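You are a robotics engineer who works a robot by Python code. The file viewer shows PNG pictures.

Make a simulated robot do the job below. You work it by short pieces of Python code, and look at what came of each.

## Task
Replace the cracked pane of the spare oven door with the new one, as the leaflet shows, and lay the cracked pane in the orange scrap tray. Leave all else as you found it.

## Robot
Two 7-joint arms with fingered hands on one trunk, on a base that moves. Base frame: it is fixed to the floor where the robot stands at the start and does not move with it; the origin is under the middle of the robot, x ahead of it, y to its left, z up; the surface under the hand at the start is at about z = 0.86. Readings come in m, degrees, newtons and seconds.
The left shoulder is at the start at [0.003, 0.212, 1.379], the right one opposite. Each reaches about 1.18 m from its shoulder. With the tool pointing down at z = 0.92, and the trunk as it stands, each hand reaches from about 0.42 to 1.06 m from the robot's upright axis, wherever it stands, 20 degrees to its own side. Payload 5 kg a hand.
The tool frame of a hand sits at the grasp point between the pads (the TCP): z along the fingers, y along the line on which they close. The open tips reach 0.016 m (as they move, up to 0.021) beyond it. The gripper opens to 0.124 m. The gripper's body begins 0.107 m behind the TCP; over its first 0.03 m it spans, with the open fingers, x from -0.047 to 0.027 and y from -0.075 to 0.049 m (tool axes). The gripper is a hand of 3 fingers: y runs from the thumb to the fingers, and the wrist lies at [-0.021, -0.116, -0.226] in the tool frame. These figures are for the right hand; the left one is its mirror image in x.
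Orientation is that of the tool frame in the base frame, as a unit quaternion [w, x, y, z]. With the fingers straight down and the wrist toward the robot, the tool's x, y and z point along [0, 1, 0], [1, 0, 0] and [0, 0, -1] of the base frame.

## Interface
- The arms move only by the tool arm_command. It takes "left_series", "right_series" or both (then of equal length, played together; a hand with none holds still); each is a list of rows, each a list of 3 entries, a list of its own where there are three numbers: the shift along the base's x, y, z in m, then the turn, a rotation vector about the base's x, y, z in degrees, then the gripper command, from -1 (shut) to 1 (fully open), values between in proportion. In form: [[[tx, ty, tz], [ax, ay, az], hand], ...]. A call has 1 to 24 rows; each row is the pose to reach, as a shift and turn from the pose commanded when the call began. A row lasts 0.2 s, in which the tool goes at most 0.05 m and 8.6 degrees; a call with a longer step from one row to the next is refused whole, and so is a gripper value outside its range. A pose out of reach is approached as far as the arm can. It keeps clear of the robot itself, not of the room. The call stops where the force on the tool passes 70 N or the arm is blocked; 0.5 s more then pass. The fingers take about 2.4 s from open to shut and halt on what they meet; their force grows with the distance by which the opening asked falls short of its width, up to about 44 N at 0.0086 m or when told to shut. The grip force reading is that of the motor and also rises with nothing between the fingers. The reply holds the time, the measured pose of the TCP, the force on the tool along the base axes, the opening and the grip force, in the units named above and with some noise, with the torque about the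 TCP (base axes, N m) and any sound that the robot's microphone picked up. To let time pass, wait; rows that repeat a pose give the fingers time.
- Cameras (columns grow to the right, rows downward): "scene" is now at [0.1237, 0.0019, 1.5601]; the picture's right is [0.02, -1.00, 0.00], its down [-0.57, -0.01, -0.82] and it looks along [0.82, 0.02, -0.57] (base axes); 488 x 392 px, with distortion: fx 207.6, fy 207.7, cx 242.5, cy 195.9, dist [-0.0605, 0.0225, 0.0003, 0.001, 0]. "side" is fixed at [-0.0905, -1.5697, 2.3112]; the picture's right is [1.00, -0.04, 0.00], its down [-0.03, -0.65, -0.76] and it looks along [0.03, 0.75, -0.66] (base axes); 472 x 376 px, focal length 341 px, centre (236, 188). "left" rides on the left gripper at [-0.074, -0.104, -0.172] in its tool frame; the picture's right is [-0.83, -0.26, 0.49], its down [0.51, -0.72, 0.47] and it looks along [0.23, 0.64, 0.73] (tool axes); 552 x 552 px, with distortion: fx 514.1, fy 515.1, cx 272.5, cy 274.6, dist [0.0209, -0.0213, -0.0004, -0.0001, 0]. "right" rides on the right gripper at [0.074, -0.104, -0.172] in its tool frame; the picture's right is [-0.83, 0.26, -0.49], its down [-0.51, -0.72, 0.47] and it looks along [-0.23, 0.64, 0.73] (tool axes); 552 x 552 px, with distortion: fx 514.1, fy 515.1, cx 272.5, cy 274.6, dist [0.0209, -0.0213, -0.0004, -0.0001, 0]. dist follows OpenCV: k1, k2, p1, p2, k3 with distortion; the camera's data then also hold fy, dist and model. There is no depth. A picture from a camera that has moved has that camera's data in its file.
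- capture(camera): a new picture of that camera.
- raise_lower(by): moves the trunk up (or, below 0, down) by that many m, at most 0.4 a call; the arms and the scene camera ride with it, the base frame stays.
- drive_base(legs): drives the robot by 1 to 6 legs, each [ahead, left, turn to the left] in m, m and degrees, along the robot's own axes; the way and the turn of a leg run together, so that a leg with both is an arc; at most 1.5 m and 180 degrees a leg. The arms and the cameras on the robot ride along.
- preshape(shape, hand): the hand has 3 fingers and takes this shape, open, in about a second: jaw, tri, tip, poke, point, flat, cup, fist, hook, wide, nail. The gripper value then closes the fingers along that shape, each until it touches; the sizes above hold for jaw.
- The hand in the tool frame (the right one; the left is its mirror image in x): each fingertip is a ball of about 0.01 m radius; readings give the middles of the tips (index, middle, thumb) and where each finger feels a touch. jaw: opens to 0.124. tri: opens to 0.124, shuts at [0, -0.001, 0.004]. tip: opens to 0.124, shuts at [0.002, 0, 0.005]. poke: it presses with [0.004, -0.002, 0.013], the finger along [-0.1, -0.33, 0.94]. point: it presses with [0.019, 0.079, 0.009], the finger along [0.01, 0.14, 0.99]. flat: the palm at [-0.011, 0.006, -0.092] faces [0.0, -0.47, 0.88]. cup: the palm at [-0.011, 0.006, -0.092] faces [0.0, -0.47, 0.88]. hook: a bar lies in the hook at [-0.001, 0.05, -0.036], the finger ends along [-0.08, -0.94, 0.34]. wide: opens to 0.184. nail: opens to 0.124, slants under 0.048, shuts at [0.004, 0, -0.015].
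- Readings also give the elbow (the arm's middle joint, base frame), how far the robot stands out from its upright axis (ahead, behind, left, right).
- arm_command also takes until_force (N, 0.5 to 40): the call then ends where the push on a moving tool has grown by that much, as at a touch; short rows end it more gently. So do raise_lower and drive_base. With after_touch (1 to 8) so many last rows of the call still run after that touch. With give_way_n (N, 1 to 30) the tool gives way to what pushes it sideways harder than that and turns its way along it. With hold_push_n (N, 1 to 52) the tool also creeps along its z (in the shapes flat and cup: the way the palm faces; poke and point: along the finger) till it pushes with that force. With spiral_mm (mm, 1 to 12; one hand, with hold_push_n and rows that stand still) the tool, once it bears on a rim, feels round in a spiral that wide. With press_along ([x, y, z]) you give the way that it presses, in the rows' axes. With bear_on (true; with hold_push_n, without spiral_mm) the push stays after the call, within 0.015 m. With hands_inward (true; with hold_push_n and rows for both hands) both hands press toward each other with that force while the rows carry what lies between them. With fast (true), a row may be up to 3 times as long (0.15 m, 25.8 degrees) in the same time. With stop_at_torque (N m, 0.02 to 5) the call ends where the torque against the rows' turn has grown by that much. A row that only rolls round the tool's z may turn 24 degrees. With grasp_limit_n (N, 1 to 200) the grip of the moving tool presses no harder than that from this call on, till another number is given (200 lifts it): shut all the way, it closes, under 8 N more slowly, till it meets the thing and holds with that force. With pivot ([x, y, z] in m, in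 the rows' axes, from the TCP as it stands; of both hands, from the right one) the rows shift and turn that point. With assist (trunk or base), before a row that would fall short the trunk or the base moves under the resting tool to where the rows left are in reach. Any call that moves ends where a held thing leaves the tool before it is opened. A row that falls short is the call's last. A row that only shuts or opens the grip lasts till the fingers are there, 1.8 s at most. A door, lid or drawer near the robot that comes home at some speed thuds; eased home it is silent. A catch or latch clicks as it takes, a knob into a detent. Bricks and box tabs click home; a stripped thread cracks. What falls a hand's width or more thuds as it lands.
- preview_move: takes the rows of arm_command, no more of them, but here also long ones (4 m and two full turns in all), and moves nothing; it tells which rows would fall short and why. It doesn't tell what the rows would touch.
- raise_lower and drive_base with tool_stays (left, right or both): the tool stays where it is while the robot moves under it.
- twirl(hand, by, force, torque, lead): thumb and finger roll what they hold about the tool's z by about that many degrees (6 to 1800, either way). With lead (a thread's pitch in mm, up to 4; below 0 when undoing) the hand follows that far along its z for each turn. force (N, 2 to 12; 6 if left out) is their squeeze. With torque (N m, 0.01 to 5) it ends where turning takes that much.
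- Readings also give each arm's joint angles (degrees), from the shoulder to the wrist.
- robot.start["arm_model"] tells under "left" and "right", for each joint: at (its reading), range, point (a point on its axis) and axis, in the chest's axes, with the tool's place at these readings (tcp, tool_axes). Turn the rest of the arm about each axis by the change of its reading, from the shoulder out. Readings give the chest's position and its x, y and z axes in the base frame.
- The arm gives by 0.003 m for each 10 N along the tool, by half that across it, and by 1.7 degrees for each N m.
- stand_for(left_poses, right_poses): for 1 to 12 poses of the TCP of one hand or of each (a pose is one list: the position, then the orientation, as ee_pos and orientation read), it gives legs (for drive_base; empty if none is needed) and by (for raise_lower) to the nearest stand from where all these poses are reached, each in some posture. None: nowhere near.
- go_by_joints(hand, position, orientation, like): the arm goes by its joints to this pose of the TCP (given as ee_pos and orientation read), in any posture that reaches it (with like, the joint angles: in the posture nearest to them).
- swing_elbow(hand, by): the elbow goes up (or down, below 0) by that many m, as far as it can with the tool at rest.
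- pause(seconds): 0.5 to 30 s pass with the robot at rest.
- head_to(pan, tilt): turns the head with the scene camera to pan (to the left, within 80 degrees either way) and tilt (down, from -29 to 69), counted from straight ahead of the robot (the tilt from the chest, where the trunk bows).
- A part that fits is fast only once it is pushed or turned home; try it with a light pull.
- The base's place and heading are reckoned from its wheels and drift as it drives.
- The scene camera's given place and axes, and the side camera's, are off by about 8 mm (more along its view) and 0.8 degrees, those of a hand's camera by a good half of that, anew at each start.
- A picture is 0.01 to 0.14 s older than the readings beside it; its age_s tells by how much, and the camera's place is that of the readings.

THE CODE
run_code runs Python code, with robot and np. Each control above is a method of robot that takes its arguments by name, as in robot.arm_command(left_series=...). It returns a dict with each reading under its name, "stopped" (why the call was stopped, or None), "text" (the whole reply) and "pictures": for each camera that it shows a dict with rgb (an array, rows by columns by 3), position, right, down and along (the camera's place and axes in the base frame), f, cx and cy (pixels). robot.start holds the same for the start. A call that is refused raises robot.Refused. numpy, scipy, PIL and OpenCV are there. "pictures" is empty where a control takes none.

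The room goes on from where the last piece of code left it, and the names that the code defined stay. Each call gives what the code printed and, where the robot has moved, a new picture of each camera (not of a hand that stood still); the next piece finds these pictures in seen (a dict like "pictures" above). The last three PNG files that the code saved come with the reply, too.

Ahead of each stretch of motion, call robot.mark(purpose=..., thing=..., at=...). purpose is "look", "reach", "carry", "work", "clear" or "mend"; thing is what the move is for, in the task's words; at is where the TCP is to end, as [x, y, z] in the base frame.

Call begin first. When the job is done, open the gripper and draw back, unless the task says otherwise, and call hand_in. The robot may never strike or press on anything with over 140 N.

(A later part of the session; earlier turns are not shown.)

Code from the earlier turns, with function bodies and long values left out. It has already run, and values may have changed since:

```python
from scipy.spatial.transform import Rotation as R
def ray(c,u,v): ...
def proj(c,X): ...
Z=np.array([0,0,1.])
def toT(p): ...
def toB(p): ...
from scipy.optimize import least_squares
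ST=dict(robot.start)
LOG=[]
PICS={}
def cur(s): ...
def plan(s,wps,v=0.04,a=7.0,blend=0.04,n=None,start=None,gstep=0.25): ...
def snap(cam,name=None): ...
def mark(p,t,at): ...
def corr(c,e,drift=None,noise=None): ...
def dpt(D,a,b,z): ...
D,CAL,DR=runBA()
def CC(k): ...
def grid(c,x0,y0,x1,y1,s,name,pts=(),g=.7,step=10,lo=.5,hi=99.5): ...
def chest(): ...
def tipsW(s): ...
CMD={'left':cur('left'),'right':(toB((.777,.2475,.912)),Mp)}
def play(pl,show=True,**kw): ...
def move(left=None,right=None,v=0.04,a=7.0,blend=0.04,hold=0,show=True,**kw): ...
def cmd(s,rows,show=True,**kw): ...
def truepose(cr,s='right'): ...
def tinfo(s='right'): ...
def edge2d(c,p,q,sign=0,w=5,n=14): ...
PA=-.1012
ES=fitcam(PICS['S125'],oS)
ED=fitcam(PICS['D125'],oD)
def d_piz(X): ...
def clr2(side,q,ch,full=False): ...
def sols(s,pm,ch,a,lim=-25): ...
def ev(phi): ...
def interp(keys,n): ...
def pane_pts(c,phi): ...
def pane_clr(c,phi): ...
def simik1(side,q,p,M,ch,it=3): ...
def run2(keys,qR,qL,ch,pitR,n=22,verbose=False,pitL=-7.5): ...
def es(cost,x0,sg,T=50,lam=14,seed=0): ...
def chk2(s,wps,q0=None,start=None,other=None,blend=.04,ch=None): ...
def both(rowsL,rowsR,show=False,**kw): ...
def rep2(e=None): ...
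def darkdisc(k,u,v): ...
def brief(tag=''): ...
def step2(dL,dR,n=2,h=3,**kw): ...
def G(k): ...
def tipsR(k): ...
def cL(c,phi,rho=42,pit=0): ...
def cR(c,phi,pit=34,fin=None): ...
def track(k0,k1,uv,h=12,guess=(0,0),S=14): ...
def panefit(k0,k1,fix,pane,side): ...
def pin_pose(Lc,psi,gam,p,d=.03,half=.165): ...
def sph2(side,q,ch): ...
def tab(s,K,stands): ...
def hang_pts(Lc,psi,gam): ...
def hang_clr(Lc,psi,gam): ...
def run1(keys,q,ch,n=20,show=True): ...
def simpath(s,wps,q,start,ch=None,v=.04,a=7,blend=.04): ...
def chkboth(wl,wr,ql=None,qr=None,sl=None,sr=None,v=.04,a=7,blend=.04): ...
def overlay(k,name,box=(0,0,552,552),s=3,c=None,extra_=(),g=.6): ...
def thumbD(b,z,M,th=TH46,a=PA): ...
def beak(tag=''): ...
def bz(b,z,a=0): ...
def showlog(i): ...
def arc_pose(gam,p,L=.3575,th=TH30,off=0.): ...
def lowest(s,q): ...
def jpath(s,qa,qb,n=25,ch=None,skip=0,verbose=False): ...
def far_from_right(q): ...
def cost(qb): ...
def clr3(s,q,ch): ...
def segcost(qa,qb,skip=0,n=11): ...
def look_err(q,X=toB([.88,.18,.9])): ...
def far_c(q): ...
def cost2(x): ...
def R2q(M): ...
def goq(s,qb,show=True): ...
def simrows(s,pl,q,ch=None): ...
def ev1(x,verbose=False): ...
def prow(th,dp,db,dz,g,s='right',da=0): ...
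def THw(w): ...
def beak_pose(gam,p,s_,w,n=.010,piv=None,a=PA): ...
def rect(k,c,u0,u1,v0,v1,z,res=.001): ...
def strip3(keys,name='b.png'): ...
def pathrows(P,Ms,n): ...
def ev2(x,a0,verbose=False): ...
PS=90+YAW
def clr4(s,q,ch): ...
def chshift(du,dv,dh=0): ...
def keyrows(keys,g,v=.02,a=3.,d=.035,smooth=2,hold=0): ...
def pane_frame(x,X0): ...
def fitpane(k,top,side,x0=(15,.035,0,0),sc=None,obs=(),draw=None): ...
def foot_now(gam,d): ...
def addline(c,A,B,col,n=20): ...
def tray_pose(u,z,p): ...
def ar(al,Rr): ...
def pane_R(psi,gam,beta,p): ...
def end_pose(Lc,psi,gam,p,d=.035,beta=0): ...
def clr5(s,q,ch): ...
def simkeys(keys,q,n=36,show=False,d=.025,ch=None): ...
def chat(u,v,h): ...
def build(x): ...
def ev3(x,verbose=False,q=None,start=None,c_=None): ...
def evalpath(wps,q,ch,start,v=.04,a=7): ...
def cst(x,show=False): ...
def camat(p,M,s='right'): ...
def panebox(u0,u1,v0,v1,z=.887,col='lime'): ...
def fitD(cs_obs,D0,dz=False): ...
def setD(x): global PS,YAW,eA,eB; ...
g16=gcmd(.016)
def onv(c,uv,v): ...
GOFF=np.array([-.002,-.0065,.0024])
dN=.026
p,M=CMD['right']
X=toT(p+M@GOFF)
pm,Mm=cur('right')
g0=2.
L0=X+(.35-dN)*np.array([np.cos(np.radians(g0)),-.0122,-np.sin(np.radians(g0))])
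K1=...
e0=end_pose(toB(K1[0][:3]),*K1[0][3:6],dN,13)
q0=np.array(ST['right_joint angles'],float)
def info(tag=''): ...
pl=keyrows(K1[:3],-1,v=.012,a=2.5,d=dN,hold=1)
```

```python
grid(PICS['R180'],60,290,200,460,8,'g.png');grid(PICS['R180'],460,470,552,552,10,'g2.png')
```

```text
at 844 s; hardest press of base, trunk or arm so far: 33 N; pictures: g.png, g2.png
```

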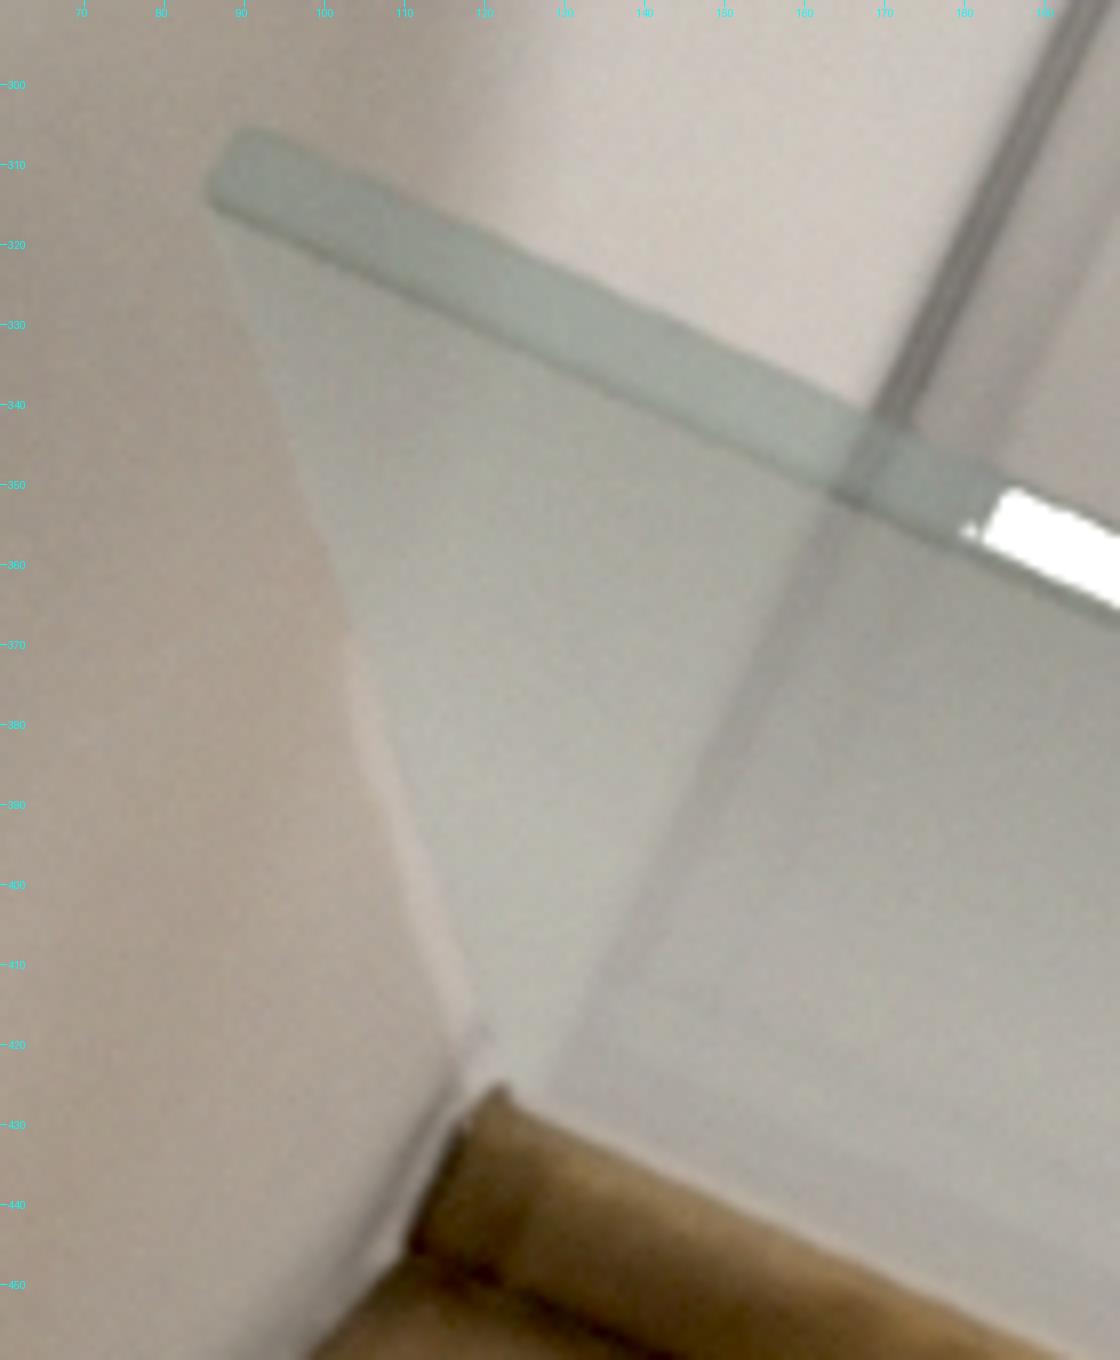

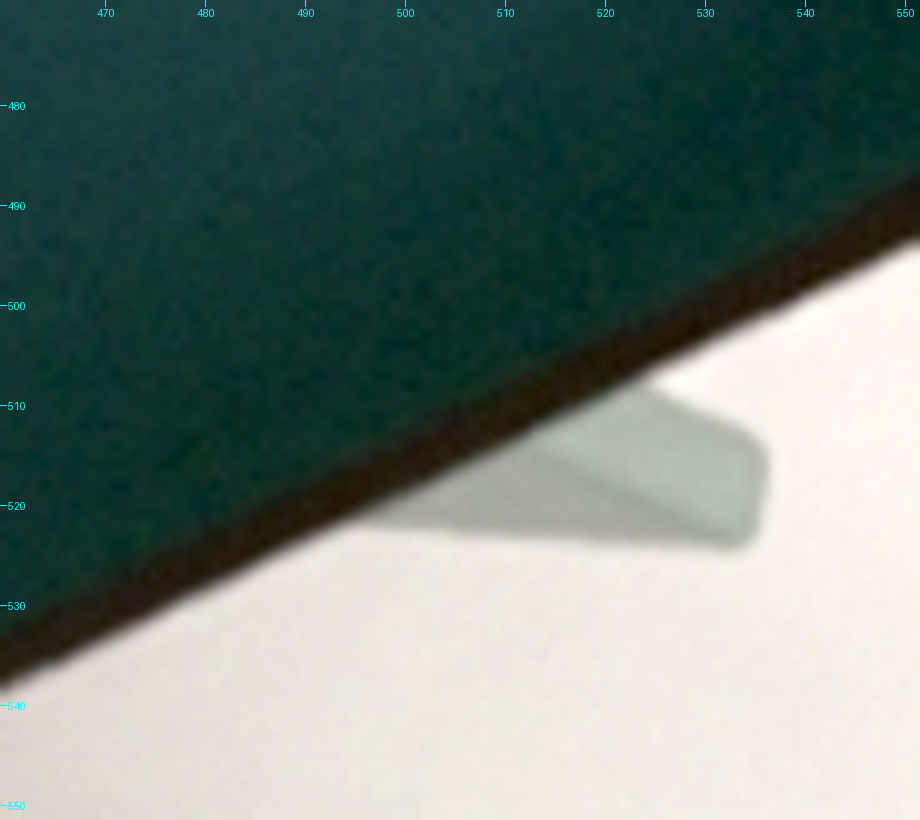

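```python
def Rpane(psi,gam,roll):
    "columns: along (top->foot), across (to the left), normal (upper face)"
    al=np.cos(np.radians(gam))*ev(psi)-np.sin(np.radians(gam))*Z;ac=np.cross(Z,ev(psi));Mx=np.c_[al,ac,np.cross(al,ac)]
    return R.from_rotvec(al*roll,degrees=True).as_matrix()@Mx
def fitP(k,pts,lines,g0,psi0=0,other=(),pin=True,show=True):
    c=CC(k);st=PICS[k]['st'];t=np.array(st['right_fingertips']);p,M=truepose(c);X0=p+M@(((t[0]+t[1])/2+t[2])/2)
    def un(x): Q=Rpane(*x[3:6]);return X0+Q@x[:3],Q
    def f(x):
        T0,Q=un(x);r=[]
        for l,uv in pts: r+=list(proj(c,T0+Q@l)[0]-uv)
        for (A,B),uvs in lines:
            n=np.cross(T0+Q@A-c['position'],T0+Q@B-c['position']);n/=np.linalg.norm(n);r+=[ray(c,*e)[1]@n*514 for e in uvs]
        for cam,l,uv in other: r+=list((proj(cam,T0+Q@l)[0]-uv))
        return np.r_[r,x[2]/.001*pin]
    s=least_squares(f,[-.026,0,0,psi0,g0,0],x_scale=[.001]*3+[1]*3);T0,Q=un(s.x);Lc=T0+Q@[.35,0,0]
    if show: print(k,'d',round(-s.x[0],4),'lat',s.x[1].round(4),'n',s.x[2].round(4),'psi,gam,roll',s.x[3:].round(1),'foot',toT(Lc).round(4),'corners',toT(Lc+Q[:,1]*.0825).round(4),toT(Lc-Q[:,1]*.0825).round(4),'res',s.fun.round(1))
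    return T0,Q
hw,ht=.0825,.00215
LE=((0,hw,-ht),(.35,hw,-ht));RE=((0,-hw,-ht),(.35,-hw,-ht))
T0,Qp=fitP('R180',[((0,hw,ht),(90,304.3)),((0,hw,-ht),(84.7,314)),((0,-hw,ht),(537,514)),((0,-hw,-ht),(534.5,524.7))],[(LE,[(100,356),(110,389),(119,418)]),(RE,[(496,522.2)])],23)
```

```text
R180 d 0.0258 lat 0.0001 n -0.0006 psi,gam,roll [ 0.8 22.9  0.5] foot [1.0122 0.5647 0.8661] corners [1.0113 0.6472 0.8667] [1.013  0.4822 0.8655] res [ 1.3 -0.9 -0.5  0.7 -0.3 -1.3  0.2  1.1 -1.2 -0.1  0.7  0.  -0.6]
at 844 s; hardest press of base, trunk or arm so far: 33 N; pictures: none, as the robot has not moved
```

```python
fv=.5595
KA=[K1[2],(1.012,fv,.8635,-.7,36,48,13),(1.012,fv,.8635,-.7,48,42,13),(1.012,fv,.864,-.7,60,37,13),(1.012,fv-.001,.8645,-.3,73,33,13)]
Lp=toT(dpt(D,PA,.125,.8815));print(Lp)
KB=[KA[-1],(1.0,.553,.905,0,75,33,13),(.95,.535,.92,12,75,33,13),(.89,.505,.92,40,75,33,13),(.868,.44,.92,PS-24,75,33,13),(Lp[0],Lp[1],.905,PS-20,75,33,13),(*Lp,PS-20,75,33,13)]
q0=np.array(ST['right_joint angles'],float)
qA=simkeys(KA,q0,n=8,d=dN);print(qA)
qB=simkeys(KB,qA[0],n=20,show=True,d=dN);print(qB)
```

```text
[0.8783 0.4041 0.8815]
(array([ 74.8314,  -0.3363, -60.4281,  61.4496,  -9.7272, -74.3194,  82.9652]), {'leaf': (0.045, 'fore'), 'left': (0.011, 'cam')}, 23, (-86, -74))
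[1.01, 0.56, 0.86, -0.3, 73.0, 33.0, 13.0] tcp [0.92 0.56 1.18] {'left': (0.011, 'cam')} [75, 0, -60, 61, -10, -74, 83] 54 ('p-left', 0.003)
[1.0, 0.56, 0.89, -0.12, 74.19, 33.0, 13.0] tcp [0.92 0.56 1.21] {'left': (0.014, 'cam')} [76, 0, -60, 63, -9, -76, 81] 54 ('p-left', 0.007)
[0.99, 0.55, 0.91, 1.38, 75.0, 33.0, 13.0] tcp [0.91 0.55 1.23] {'left': (0.025, 'cam')} [76, 2, -59, 66, -7, -77, 80] 54 ('p-left', 0.012)
[0.98, 0.54, 0.91, 5.8, 75.0, 33.0, 13.0] tcp [0.9  0.54 1.23] {} [75, 5, -58, 74, -5, -77, 77] 54 ('p-left', 0.019)
[0.96, 0.54, 0.92, 10.21, 75.0, 33.0, 13.0] tcp [0.88 0.52 1.24] {'leaf': (0.044, 'upper')} [74, 8, -58, 80, -2, -76, 74] 54 ('p-left', 0.026)
[0.94, 0.53, 0.92, 14.63, 75.0, 33.0, 13.0] tcp [0.87 0.51 1.24] {'leaf': (0.036, 'upper')} [73, 12, -57, 85, 1, -74, 72] 54 ('p-left', 0.033)
[0.93, 0.53, 0.92, 19.05, 75.0, 33.0, 13.0] tcp [0.86 0.5  1.24] {'leaf': (0.036, 'upper')} [72, 14, -57, 88, 4, -71, 69] 55 ('stud+1', 0.032)
[0.93, 0.52, 0.92, 23.47, 75.0, 33.0, 13.0] tcp [0.85 0.49 1.24] {'leaf': (0.042, 'upper')} [71, 17, -57, 91, 8, -68, 67] 55 ('stud+1', 0.032)
[0.92, 0.52, 0.92, 27.88, 75.0, 33.0, 13.0] tcp [0.84 0.48 1.24] {} [71, 20, -56, 93, 12, -64, 64] 56 ('stud+1', 0.033)
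[0.91, 0.51, 0.92, 32.3, 75.0, 33.0, 13.0] tcp [0.84 0.47 1.24] {} [70, 22, -56, 95, 16, -61, 61] 57 ('stud+1', 0.035)
[0.9, 0.51, 0.92, 36.72, 75.0, 33.0, 13.0] tcp [0.83 0.46 1.24] {} [70, 25, -56, 97, 21, -57, 57] 58 ('stud+1', 0.037)
[0.89, 0.5, 0.92, 41.13, 75.0, 33.0, 13.0] tcp [0.83 0.45 1.24] {} [70, 28, -56, 97, 27, -53, 53] 59 ('stud+1', 0.039)
[0.89, 0.49, 0.92, 45.55, 75.0, 33.0, 13.0] tcp [0.83 0.43 1.24] {} [71, 31, -57, 98, 34, -48, 48] 61 ('stud+1', 0.035)
[0.88, 0.48, 0.92, 49.97, 75.0, 33.0, 13.0] tcp [0.83 0.42 1.24] {} [72, 34, -58, 98, 41, -44, 43] 63 ('stud+1', 0.032)
[0.88, 0.47, 0.92, 54.39, 75.0, 33.0, 13.0] tcp [0.83 0.4  1.24] {} [73, 36, -59, 97, 50, -39, 35] 65 ('stud+1', 0.031)
[0.87, 0.46, 0.92, 58.8, 75.0, 33.0, 13.0] tcp [0.83 0.39 1.24] {} [75, 39, -61, 96, 61, -36, 26] 68 ('stud+1', 0.032)
[0.87, 0.45, 0.92, 63.22, 75.0, 33.0, 13.0] tcp [0.83 0.37 1.24] {} [76, 41, -63, 94, 74, -33, 15] 70 ('stud+1', 0.034)
[0.87, 0.43, 0.92, 66.63, 75.0, 33.0, 13.0] tcp [0.84 0.36 1.23] {} [76, 42, -63, 93, 85, -33, 3] 70 ('stud+1', 0.036)
[0.88, 0.41, 0.91, 69.14, 75.0, 33.0, 13.0] tcp [0.85 0.33 1.22] {} [74, 44, -61, 91, 94, -34, -8] 70 ('stud+1', 0.044)
[0.88, 0.4, 0.88, 69.31, 75.0, 33.0, 13.0] tcp [0.85 0.33 1.2 ] {} [72, 44, -61, 90, 95, -33, -10] 70 ('stud+1', 0.045)
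(array([ 72.3951,  43.8309, -61.1531,  90.2544,  95.2159, -32.6659, -10.4432]), {'leaf': (0.036, 'upper'), 'left': (0.011, 'cam')}, 23, (-77, -33))
at 844 s; hardest press of base, trunk or arm so far: 33 N; pictures: none, as the robot has not moved
```

```python
pl=keyrows(KA,-1,v=.018,a=3,d=dN,hold=1);print(len(pl),toT(pl[0][0]-CMD['right'][0]).round(4))
mark('carry','new pane',pl[-1][0])
r=play({'right':pl});info();snap('right','R181');snap('scene','S181');snap('side','D181')
grid(PICS['R181'],0,200,552,552,3,'g.png',step=20)
```

```text
19 [ 0.0021 -0.      0.0049]
t 848.4 stopped: None {}
  right T [0.922  0.5595 1.1802] F [ 0.5  0.8 -3.9] w 0.0029 gf 44.1 q [74.7, -0.1, -60.2, 61.6, -9.6, -74.1, 82.7] elb [0.57  0.082 1.216]
  extra {'right_touch': [[0.0081, -0.0025, 0.0023], [-0.0178, -0.0034, 0.0003], [-0.0001, -0.008, 0.0022]], 'hardest press of base, trunk or arm so far': '33 N'}
 F [ 0.5  0.8 -3.9] tq [-0.02  0.12  0.02] w 0.0029 gf 44.1
  tips [[7.8, 2.9, 3.5], [-17.7, 3.7, 2.4], [0.3, -13.5, 1.0]] touch rel [[0.3, -5.4, -1.2], [-0.1, -7.1, -2.1], [-0.4, 5.5, 1.2]] torque [-0.02  0.12  0.02]
at 848 s; hardest press of base, trunk or arm so far: 33 N; pictures: scene, right, side, g.png
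```

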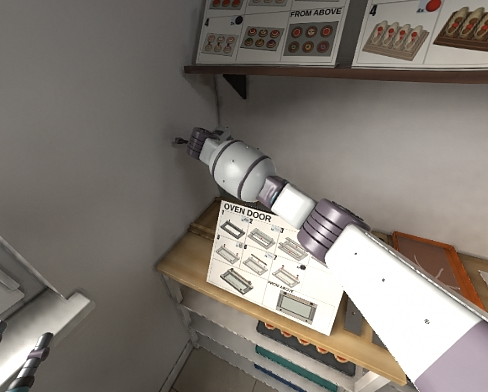

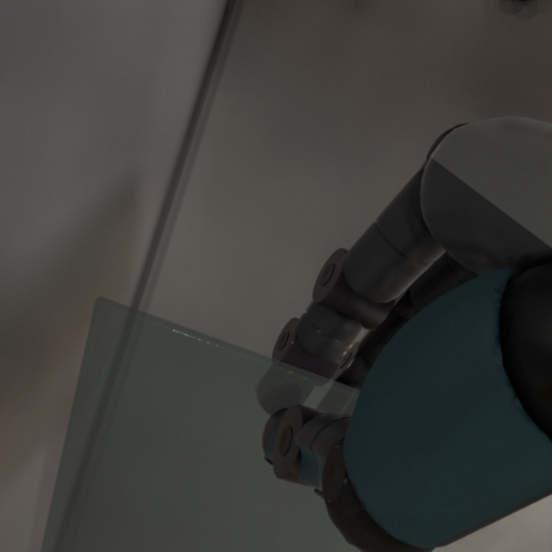

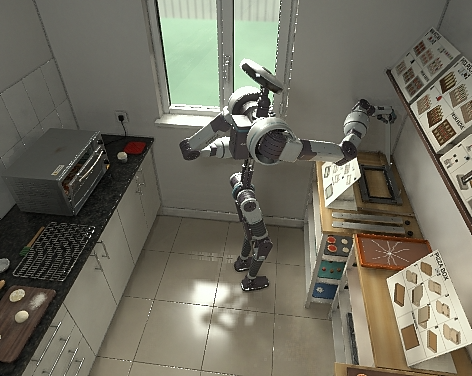

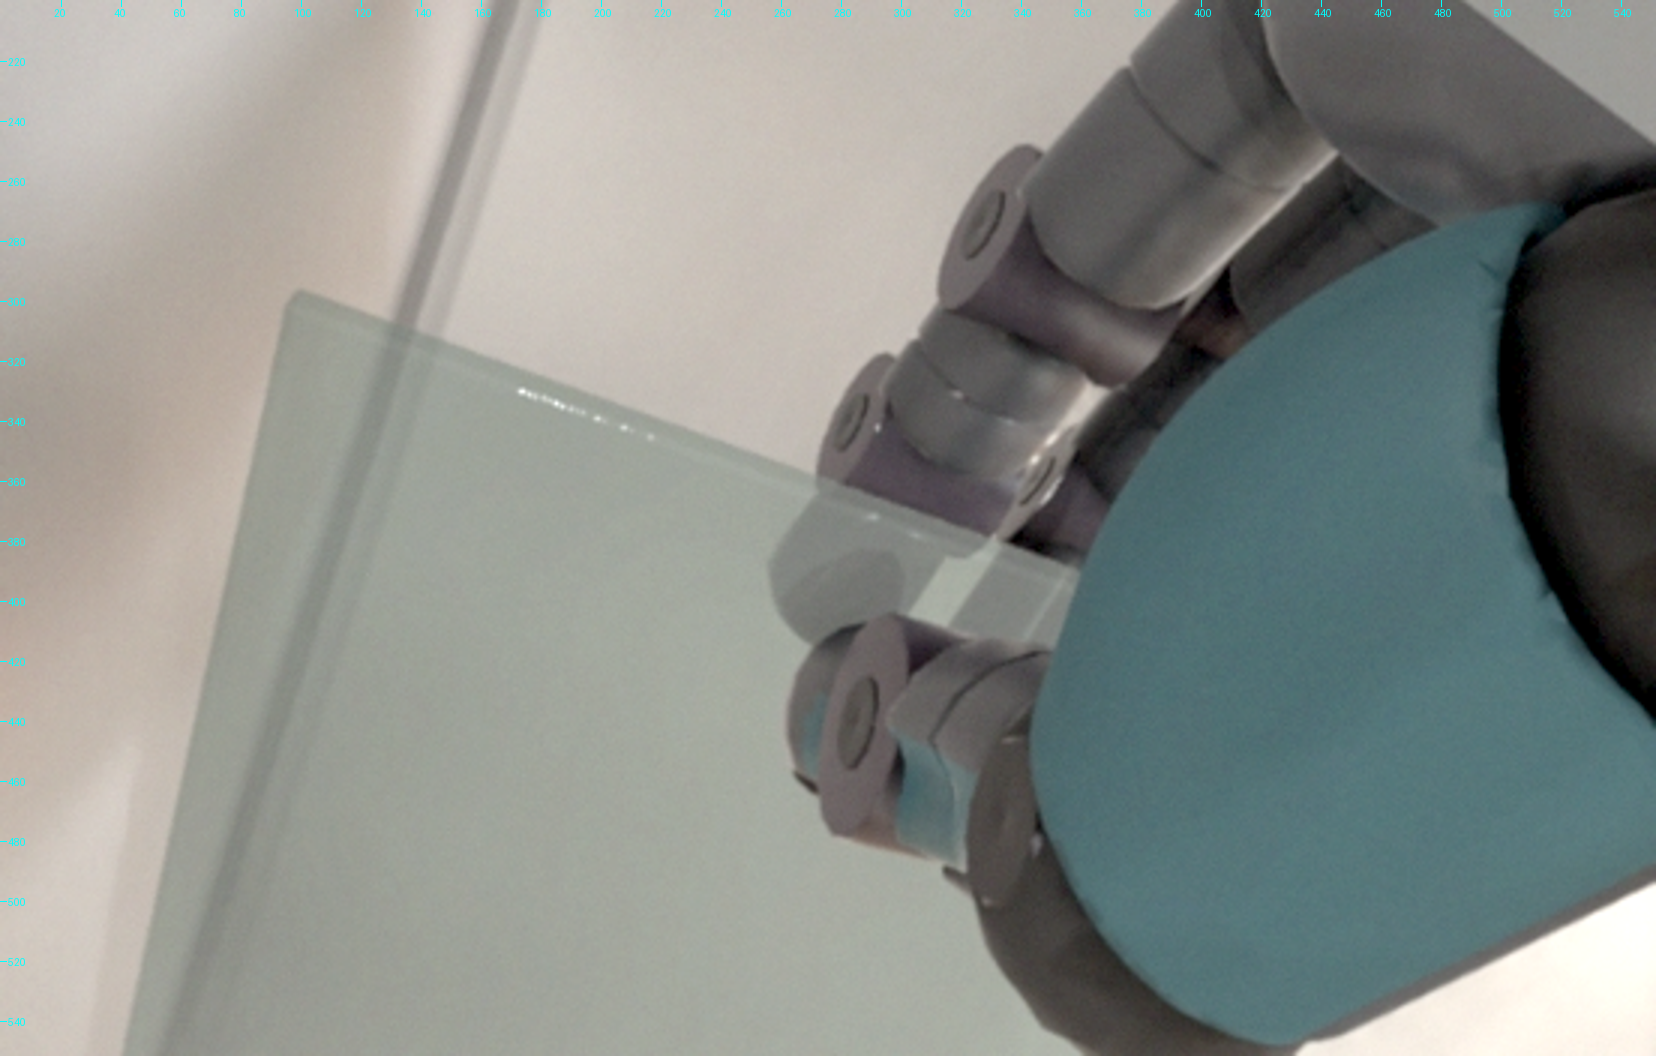

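```python
TE=((0,hw,ht),(0,-hw,ht));TE2=((0,hw,-ht),(0,-hw,-ht))
def fitH(k,top,side,g0,psi0,other=(),w=4):
    c=PICS[k];E1=edge2d(c,*top,w=w);E2=edge2d(c,*side,w=w)
    def ln(E):
        E=np.array(E)
        for _ in range(3):
            m=E.mean(0);d_=np.linalg.svd(E-m)[2][0];r_=np.abs((E-m)@[d_[1],-d_[0]]);E=E[r_<max(.4,np.percentile(r_,80))]
        t=(E-m)@d_;return [m+d_*t.min(),m+d_*t.max()]
    A,B=ln(E1),ln(E2);print(np.round(A,1).tolist(),np.round(B,1).tolist())
    return fitP(k,[],[(TE,A),(LE,B)],g0,psi0,other)
T0,Qp=fitH('R181',((105,298),(265,355)),((92,312),(43,542)),73,0)
def showpane(k,T0,Q,name,box,s,e=None):
    c=corr(PICS[k],ED if k[0]=='D' else ES);C=[T0+Q@x for x in([0,hw,0],[.35,hw,0],[.35,-hw,0],[0,-hw,0])]
    overlay(k,name,box,s,c=c,extra_=[(C[i],C[(i+1)%4],'lime') for i in range(4)])
showpane('D181',T0,Qp,'g.png',(340,90,420,210),12)
```

```text
[[105.1, 297.7], [264.9, 355.4]] [[92.3, 312.1], [42.0, 541.8]]
R181 d 0.0227 lat 0.0012 n -0.0 psi,gam,roll [ 2.2 75.2  2.7] foot [1.0027 0.5621 0.8593] corners [1.0033 0.6446 0.8603] [1.0022 0.4797 0.8583] res [-0.  0. -0.  0. -0.]
at 848 s; hardest press of base, trunk or arm so far: 33 N; pictures: g.png
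```

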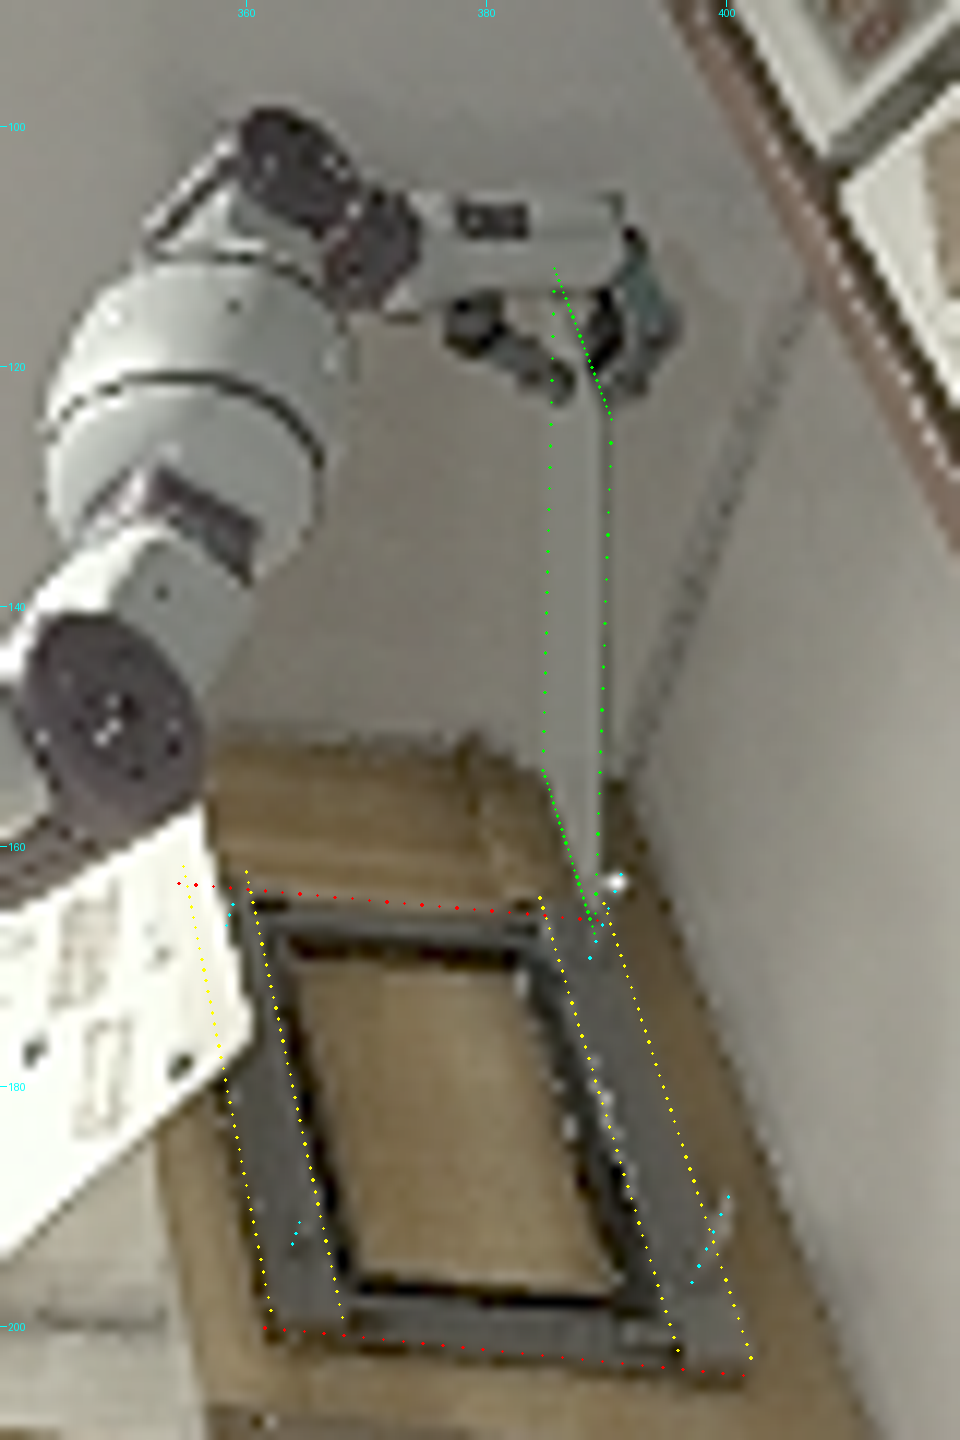

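```python
dN=.0245
p,M=CMD['right'];dd=toB([-.004,-.002,.05]);mark('carry','new pane',p+dd)
r=move(right=[(p+dd,M,-1)],v=.01,hold=2);info();snap('right','R182');snap('side','D182')
print(toT(LOG[-1]['right_mean force']).round(2))
T0,Qp=fitH('R182',((105,298),(265,355)),((92,312),(43,542)),73,0,w=9)
showpane('D182',T0,Qp,'g.png',(340,80,420,210),11)
```

```text
t 851.0 stopped: None {}
  right T [0.9163 0.5582 1.2319] F [-0.1 -0.3 -6. ] w 0.0036 gf 44.0 q [77.3, 0.1, -58.7, 64.1, -7.5, -77.2, 79.8] elb [0.576 0.083 1.238]
  extra {'left_mean force': [0.05, 0.09, -0.1], 'right_mean force': [0.2, -0.16, -5.53], 'right_touch': [[0.0077, -0.0027, 0.001], [-0.0163, -0.003, -0.0011], [0.0004, -0.0081, 0.002]], 'hardest press of base, trunk or arm so far': '33 N'}
 F [-0.1 -0.3 -6. ] tq [ 0.02  0.13 -0.01] w 0.0036 gf 44.0
  tips [[7.5, 3.1, 3.9], [-18.0, 2.9, 1.8], [0.3, -13.5, 1.0]] touch rel [[0.2, -5.8, -2.9], [1.7, -5.9, -2.9], [0.1, 5.4, 1.0]] torque [ 0.02  0.13 -0.01]
[ 0.22 -0.12 -5.53]
[[107.8, 290.2], [266.3, 351.3]] [[94.3, 312.5], [34.3, 540.1]]
R182 d 0.0224 lat 0.0018 n -0.0 psi,gam,roll [ 6.2 82.1  8.6] foot [0.9581 0.563  0.9017] corners [0.9615 0.6454 0.9034] [0.9548 0.4806 0.9   ] res [-0.  0. -0.  0. -0.]
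at 851 s; hardest press of base, trunk or arm so far: 33 N; pictures: scene, right, side, g.png
```

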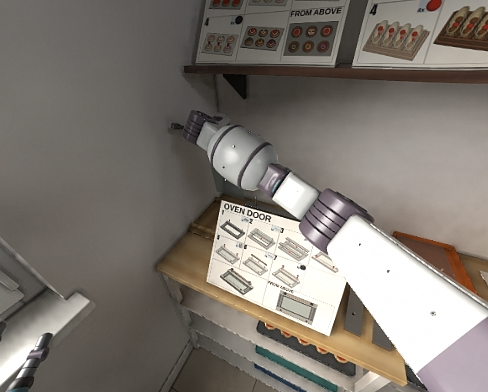

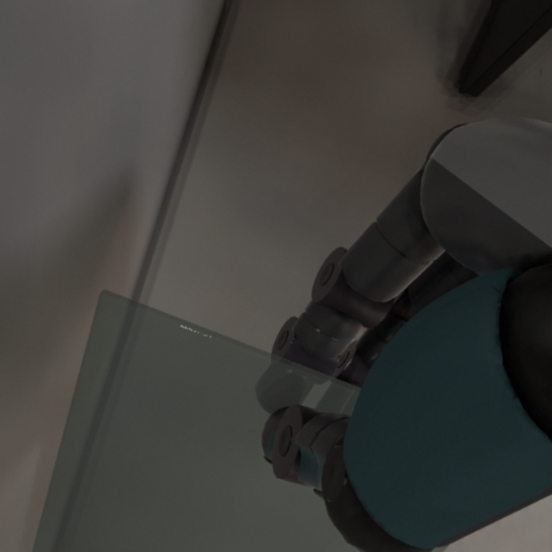

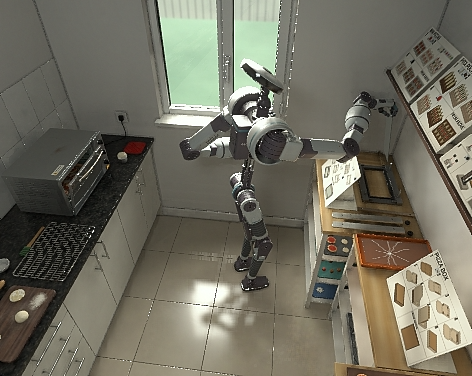

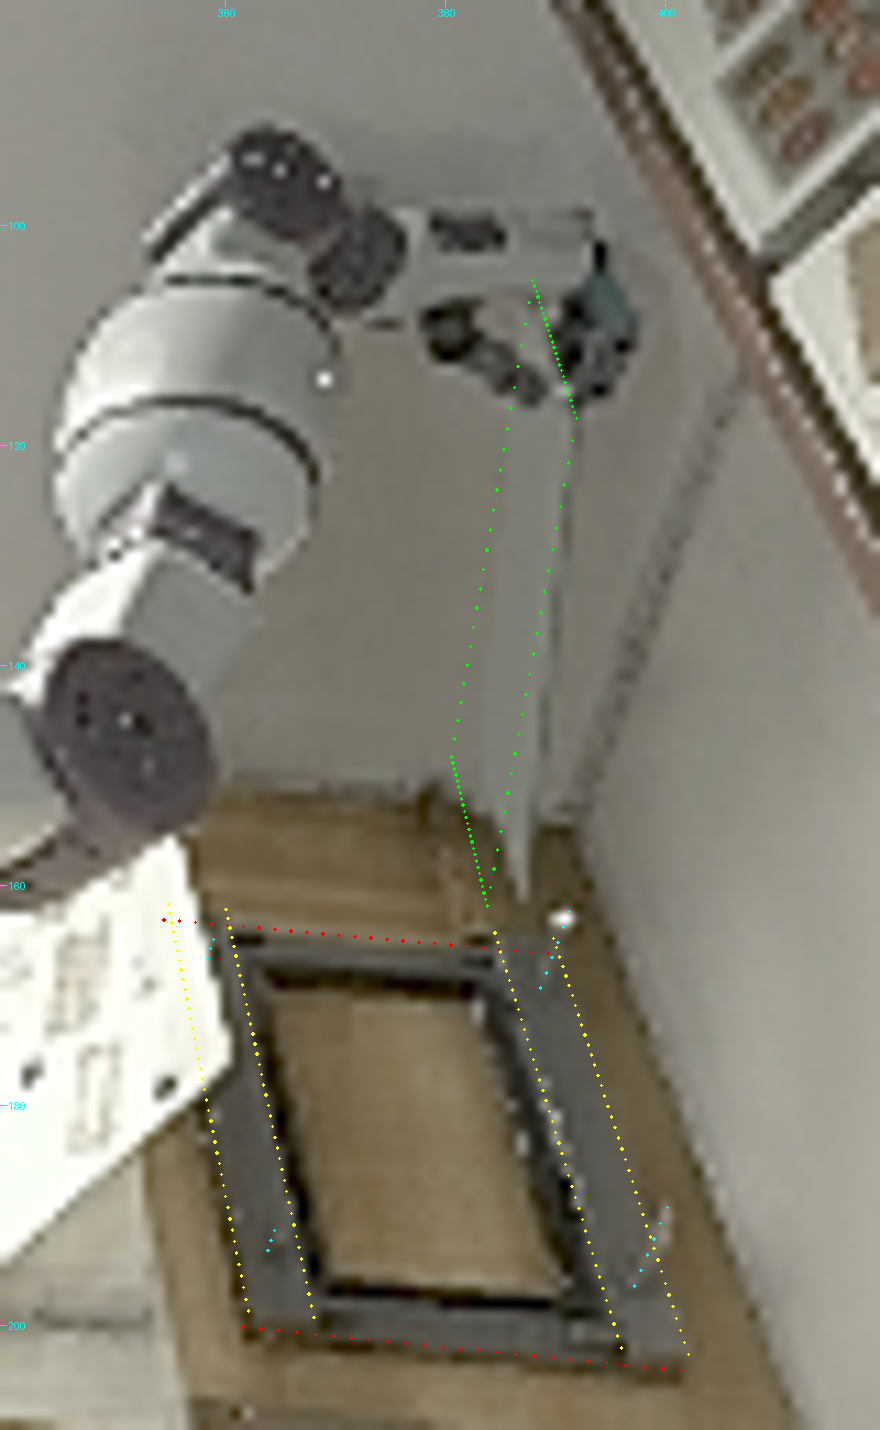

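```python
cD=corr(PICS['D182'],ED)
T0,Qp=fitH('R182',((105,298),(265,355)),((92,312),(43,542)),77,0,w=9,other=[(cD,np.array([.35,-hw,0]),np.array([387.1,161.3]))])
p,M=CMD['right'];Lc=T0+Qp@[.35,0,0]
# pane frame in the tool
Trel=M.T@(T0-cur('right')[0]);Qrel=cur('right')[1].T@Qp
def pane_pose(Lc,psi,gam=None,roll=0):
    "tool pose that puts the foot's middle at Lc with the pane as it sits in the hand"
    Q=Rpane(psi,gam,roll);M=Q@Qrel.T;return Lc-M@(Trel+Qrel@[.35,0,0]),M
print(np.degrees(np.arctan2(*toT(np.cross(Qp[:,1],Z))[1::-1])),np.degrees(np.arcsin(Qp[2,1])))
```

```text
[[107.8, 290.2], [266.3, 351.3]] [[94.3, 312.5], [34.3, 540.1]]
R182 d 0.0233 lat 0.0014 n -0.0 psi,gam,roll [ 8.4 78.4  9.5] foot [0.9781 0.5672 0.9062] corners [0.9794 0.6497 0.9089] [0.9768 0.4848 0.9034] res [ 0.   0.   0.  -0.   0.   0.1 -0. ]
-0.8894430279220756 1.886330267122963
at 851 s; hardest press of base, trunk or arm so far: 33 N; pictures: none, as the robot has not moved
```

```python
p0_,M0_=CMD['right'];off0=toB([.978,.563,.906])-p0_
def hangpose(L,psi):
    Rz=R.from_euler('z',psi+.5,degrees=True).as_matrix();return toB(L)-Rz@off0,Rz@M0_,-1
Lp=toT(dpt(D,PA,.125,.912))
KB=[((.945,.54,.92),10),((.89,.505,.92),40),((.868,.445,.92),PS-26),(Lp,PS-22)]
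WB=[hangpose(*k) for k in KB];q0=np.array(ST['right_joint angles'],float);ch=chest()
print(evalpath(WB,q0,ch,CMD['right'],v=.02,a=4))
pl=plan('right',WB,v=.02,a=4,blend=.03,start=CMD['right']);mn=[]
for p_,M_,_ in pl:
    Rz=M_@M0_.T;ps=np.degrees(np.arctan2(Rz[1,0],Rz[0,0]))-.5;mn.append(hang_clr(p_+Rz@off0,ps,78))
print(len(pl),mn)
```

```text
(20, {'leaf': (0.037, 'upper'), 'left': (0.025, 'cam'), 'shelf': (0.055, 'wrist')}, 25, [75, 42, -60, 89, 91, -35, -6], 68)
20 [('p-left', 0.004), ('p-left', 0.013), ('p-left', 0.023), ('p-left', 0.029), ('p-left', 0.034), ('stud+1', 0.037), ('stud+1', 0.036), ('stud+1', 0.036), ('stud+1', 0.036), ('stud+1', 0.036), ('stud+1', 0.036), ('stud+1', 0.035), ('stud+1', 0.033), ('stud+1', 0.032), ('stud+1', 0.032), ('stud+1', 0.032), ('stud+1', 0.033), ('stud+1', 0.036), ('stud+1', 0.043), ('stud+1', 0.048)]
at 851 s; hardest press of base, trunk or arm so far: 33 N; pictures: none, as the robot has not moved
```

```python
mark('carry','new pane',WB[-1][0])
r=move(right=WB,v=.02,a=4,blend=.03,hold=2);info();snap('right','R183');snap('side','D183');snap('scene','S183')
T0,Qp=fitH('R183',((108,290),(266,351)),((94,312),(34,540)),78,67,w=9)
showpane('D183',T0,Qp,'g.png',(340,90,420,210),12)
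showpane('S183',T0,Qp,'g2.png',(200,100,360,240),9)
```

```text
t 855.9 stopped: None {}
  right T [0.8596 0.344  1.2374] F [-0.1  0.8 -5. ] w 0.0042 gf 43.9 q [74.7, 41.7, -59.4, 88.5, 92.2, -35.5, -6.5] elb [ 0.621 -0.255  1.256]
  extra {'left_mean force': [-0.32, 0.02, -0.05], 'right_mean force': [-0.1, -0.25, -5.55], 'right_touch': [[0.0093, -0.0028, 0.0011], [-0.0145, -0.0029, -0.0012], [0.0003, -0.0085, 0.003]], 'hardest press of base, trunk or arm so far': '33 N'}
 F [-0.1  0.8 -5. ] tq [-0.1   0.04  0.01] w 0.0042 gf 43.9
  tips [[9.0, 2.6, 2.9], [-14.9, 3.4, 2.4], [0.6, -13.0, 0.4]] touch rel [[0.3, -5.4, -1.8], [0.4, -6.3, -3.6], [-0.3, 4.5, 2.6]] torque [-0.1   0.04  0.01]
[[106.7, 293.4], [265.3, 352.9]] [[91.5, 311.3], [46.9, 487.1]]
R183 d 0.0207 lat 0.0017 n 0.0 psi,gam,roll [69.4 83.8  4.3] foot [0.8699 0.3756 0.9063] corners [0.7951 0.4103 0.9069] [0.9448 0.3409 0.9056] res [ 0. -0.  0. -0.  0.]
at 856 s; hardest press of base, trunk or arm so far: 33 N; pictures: scene, right, side, g.png, g2.png
```

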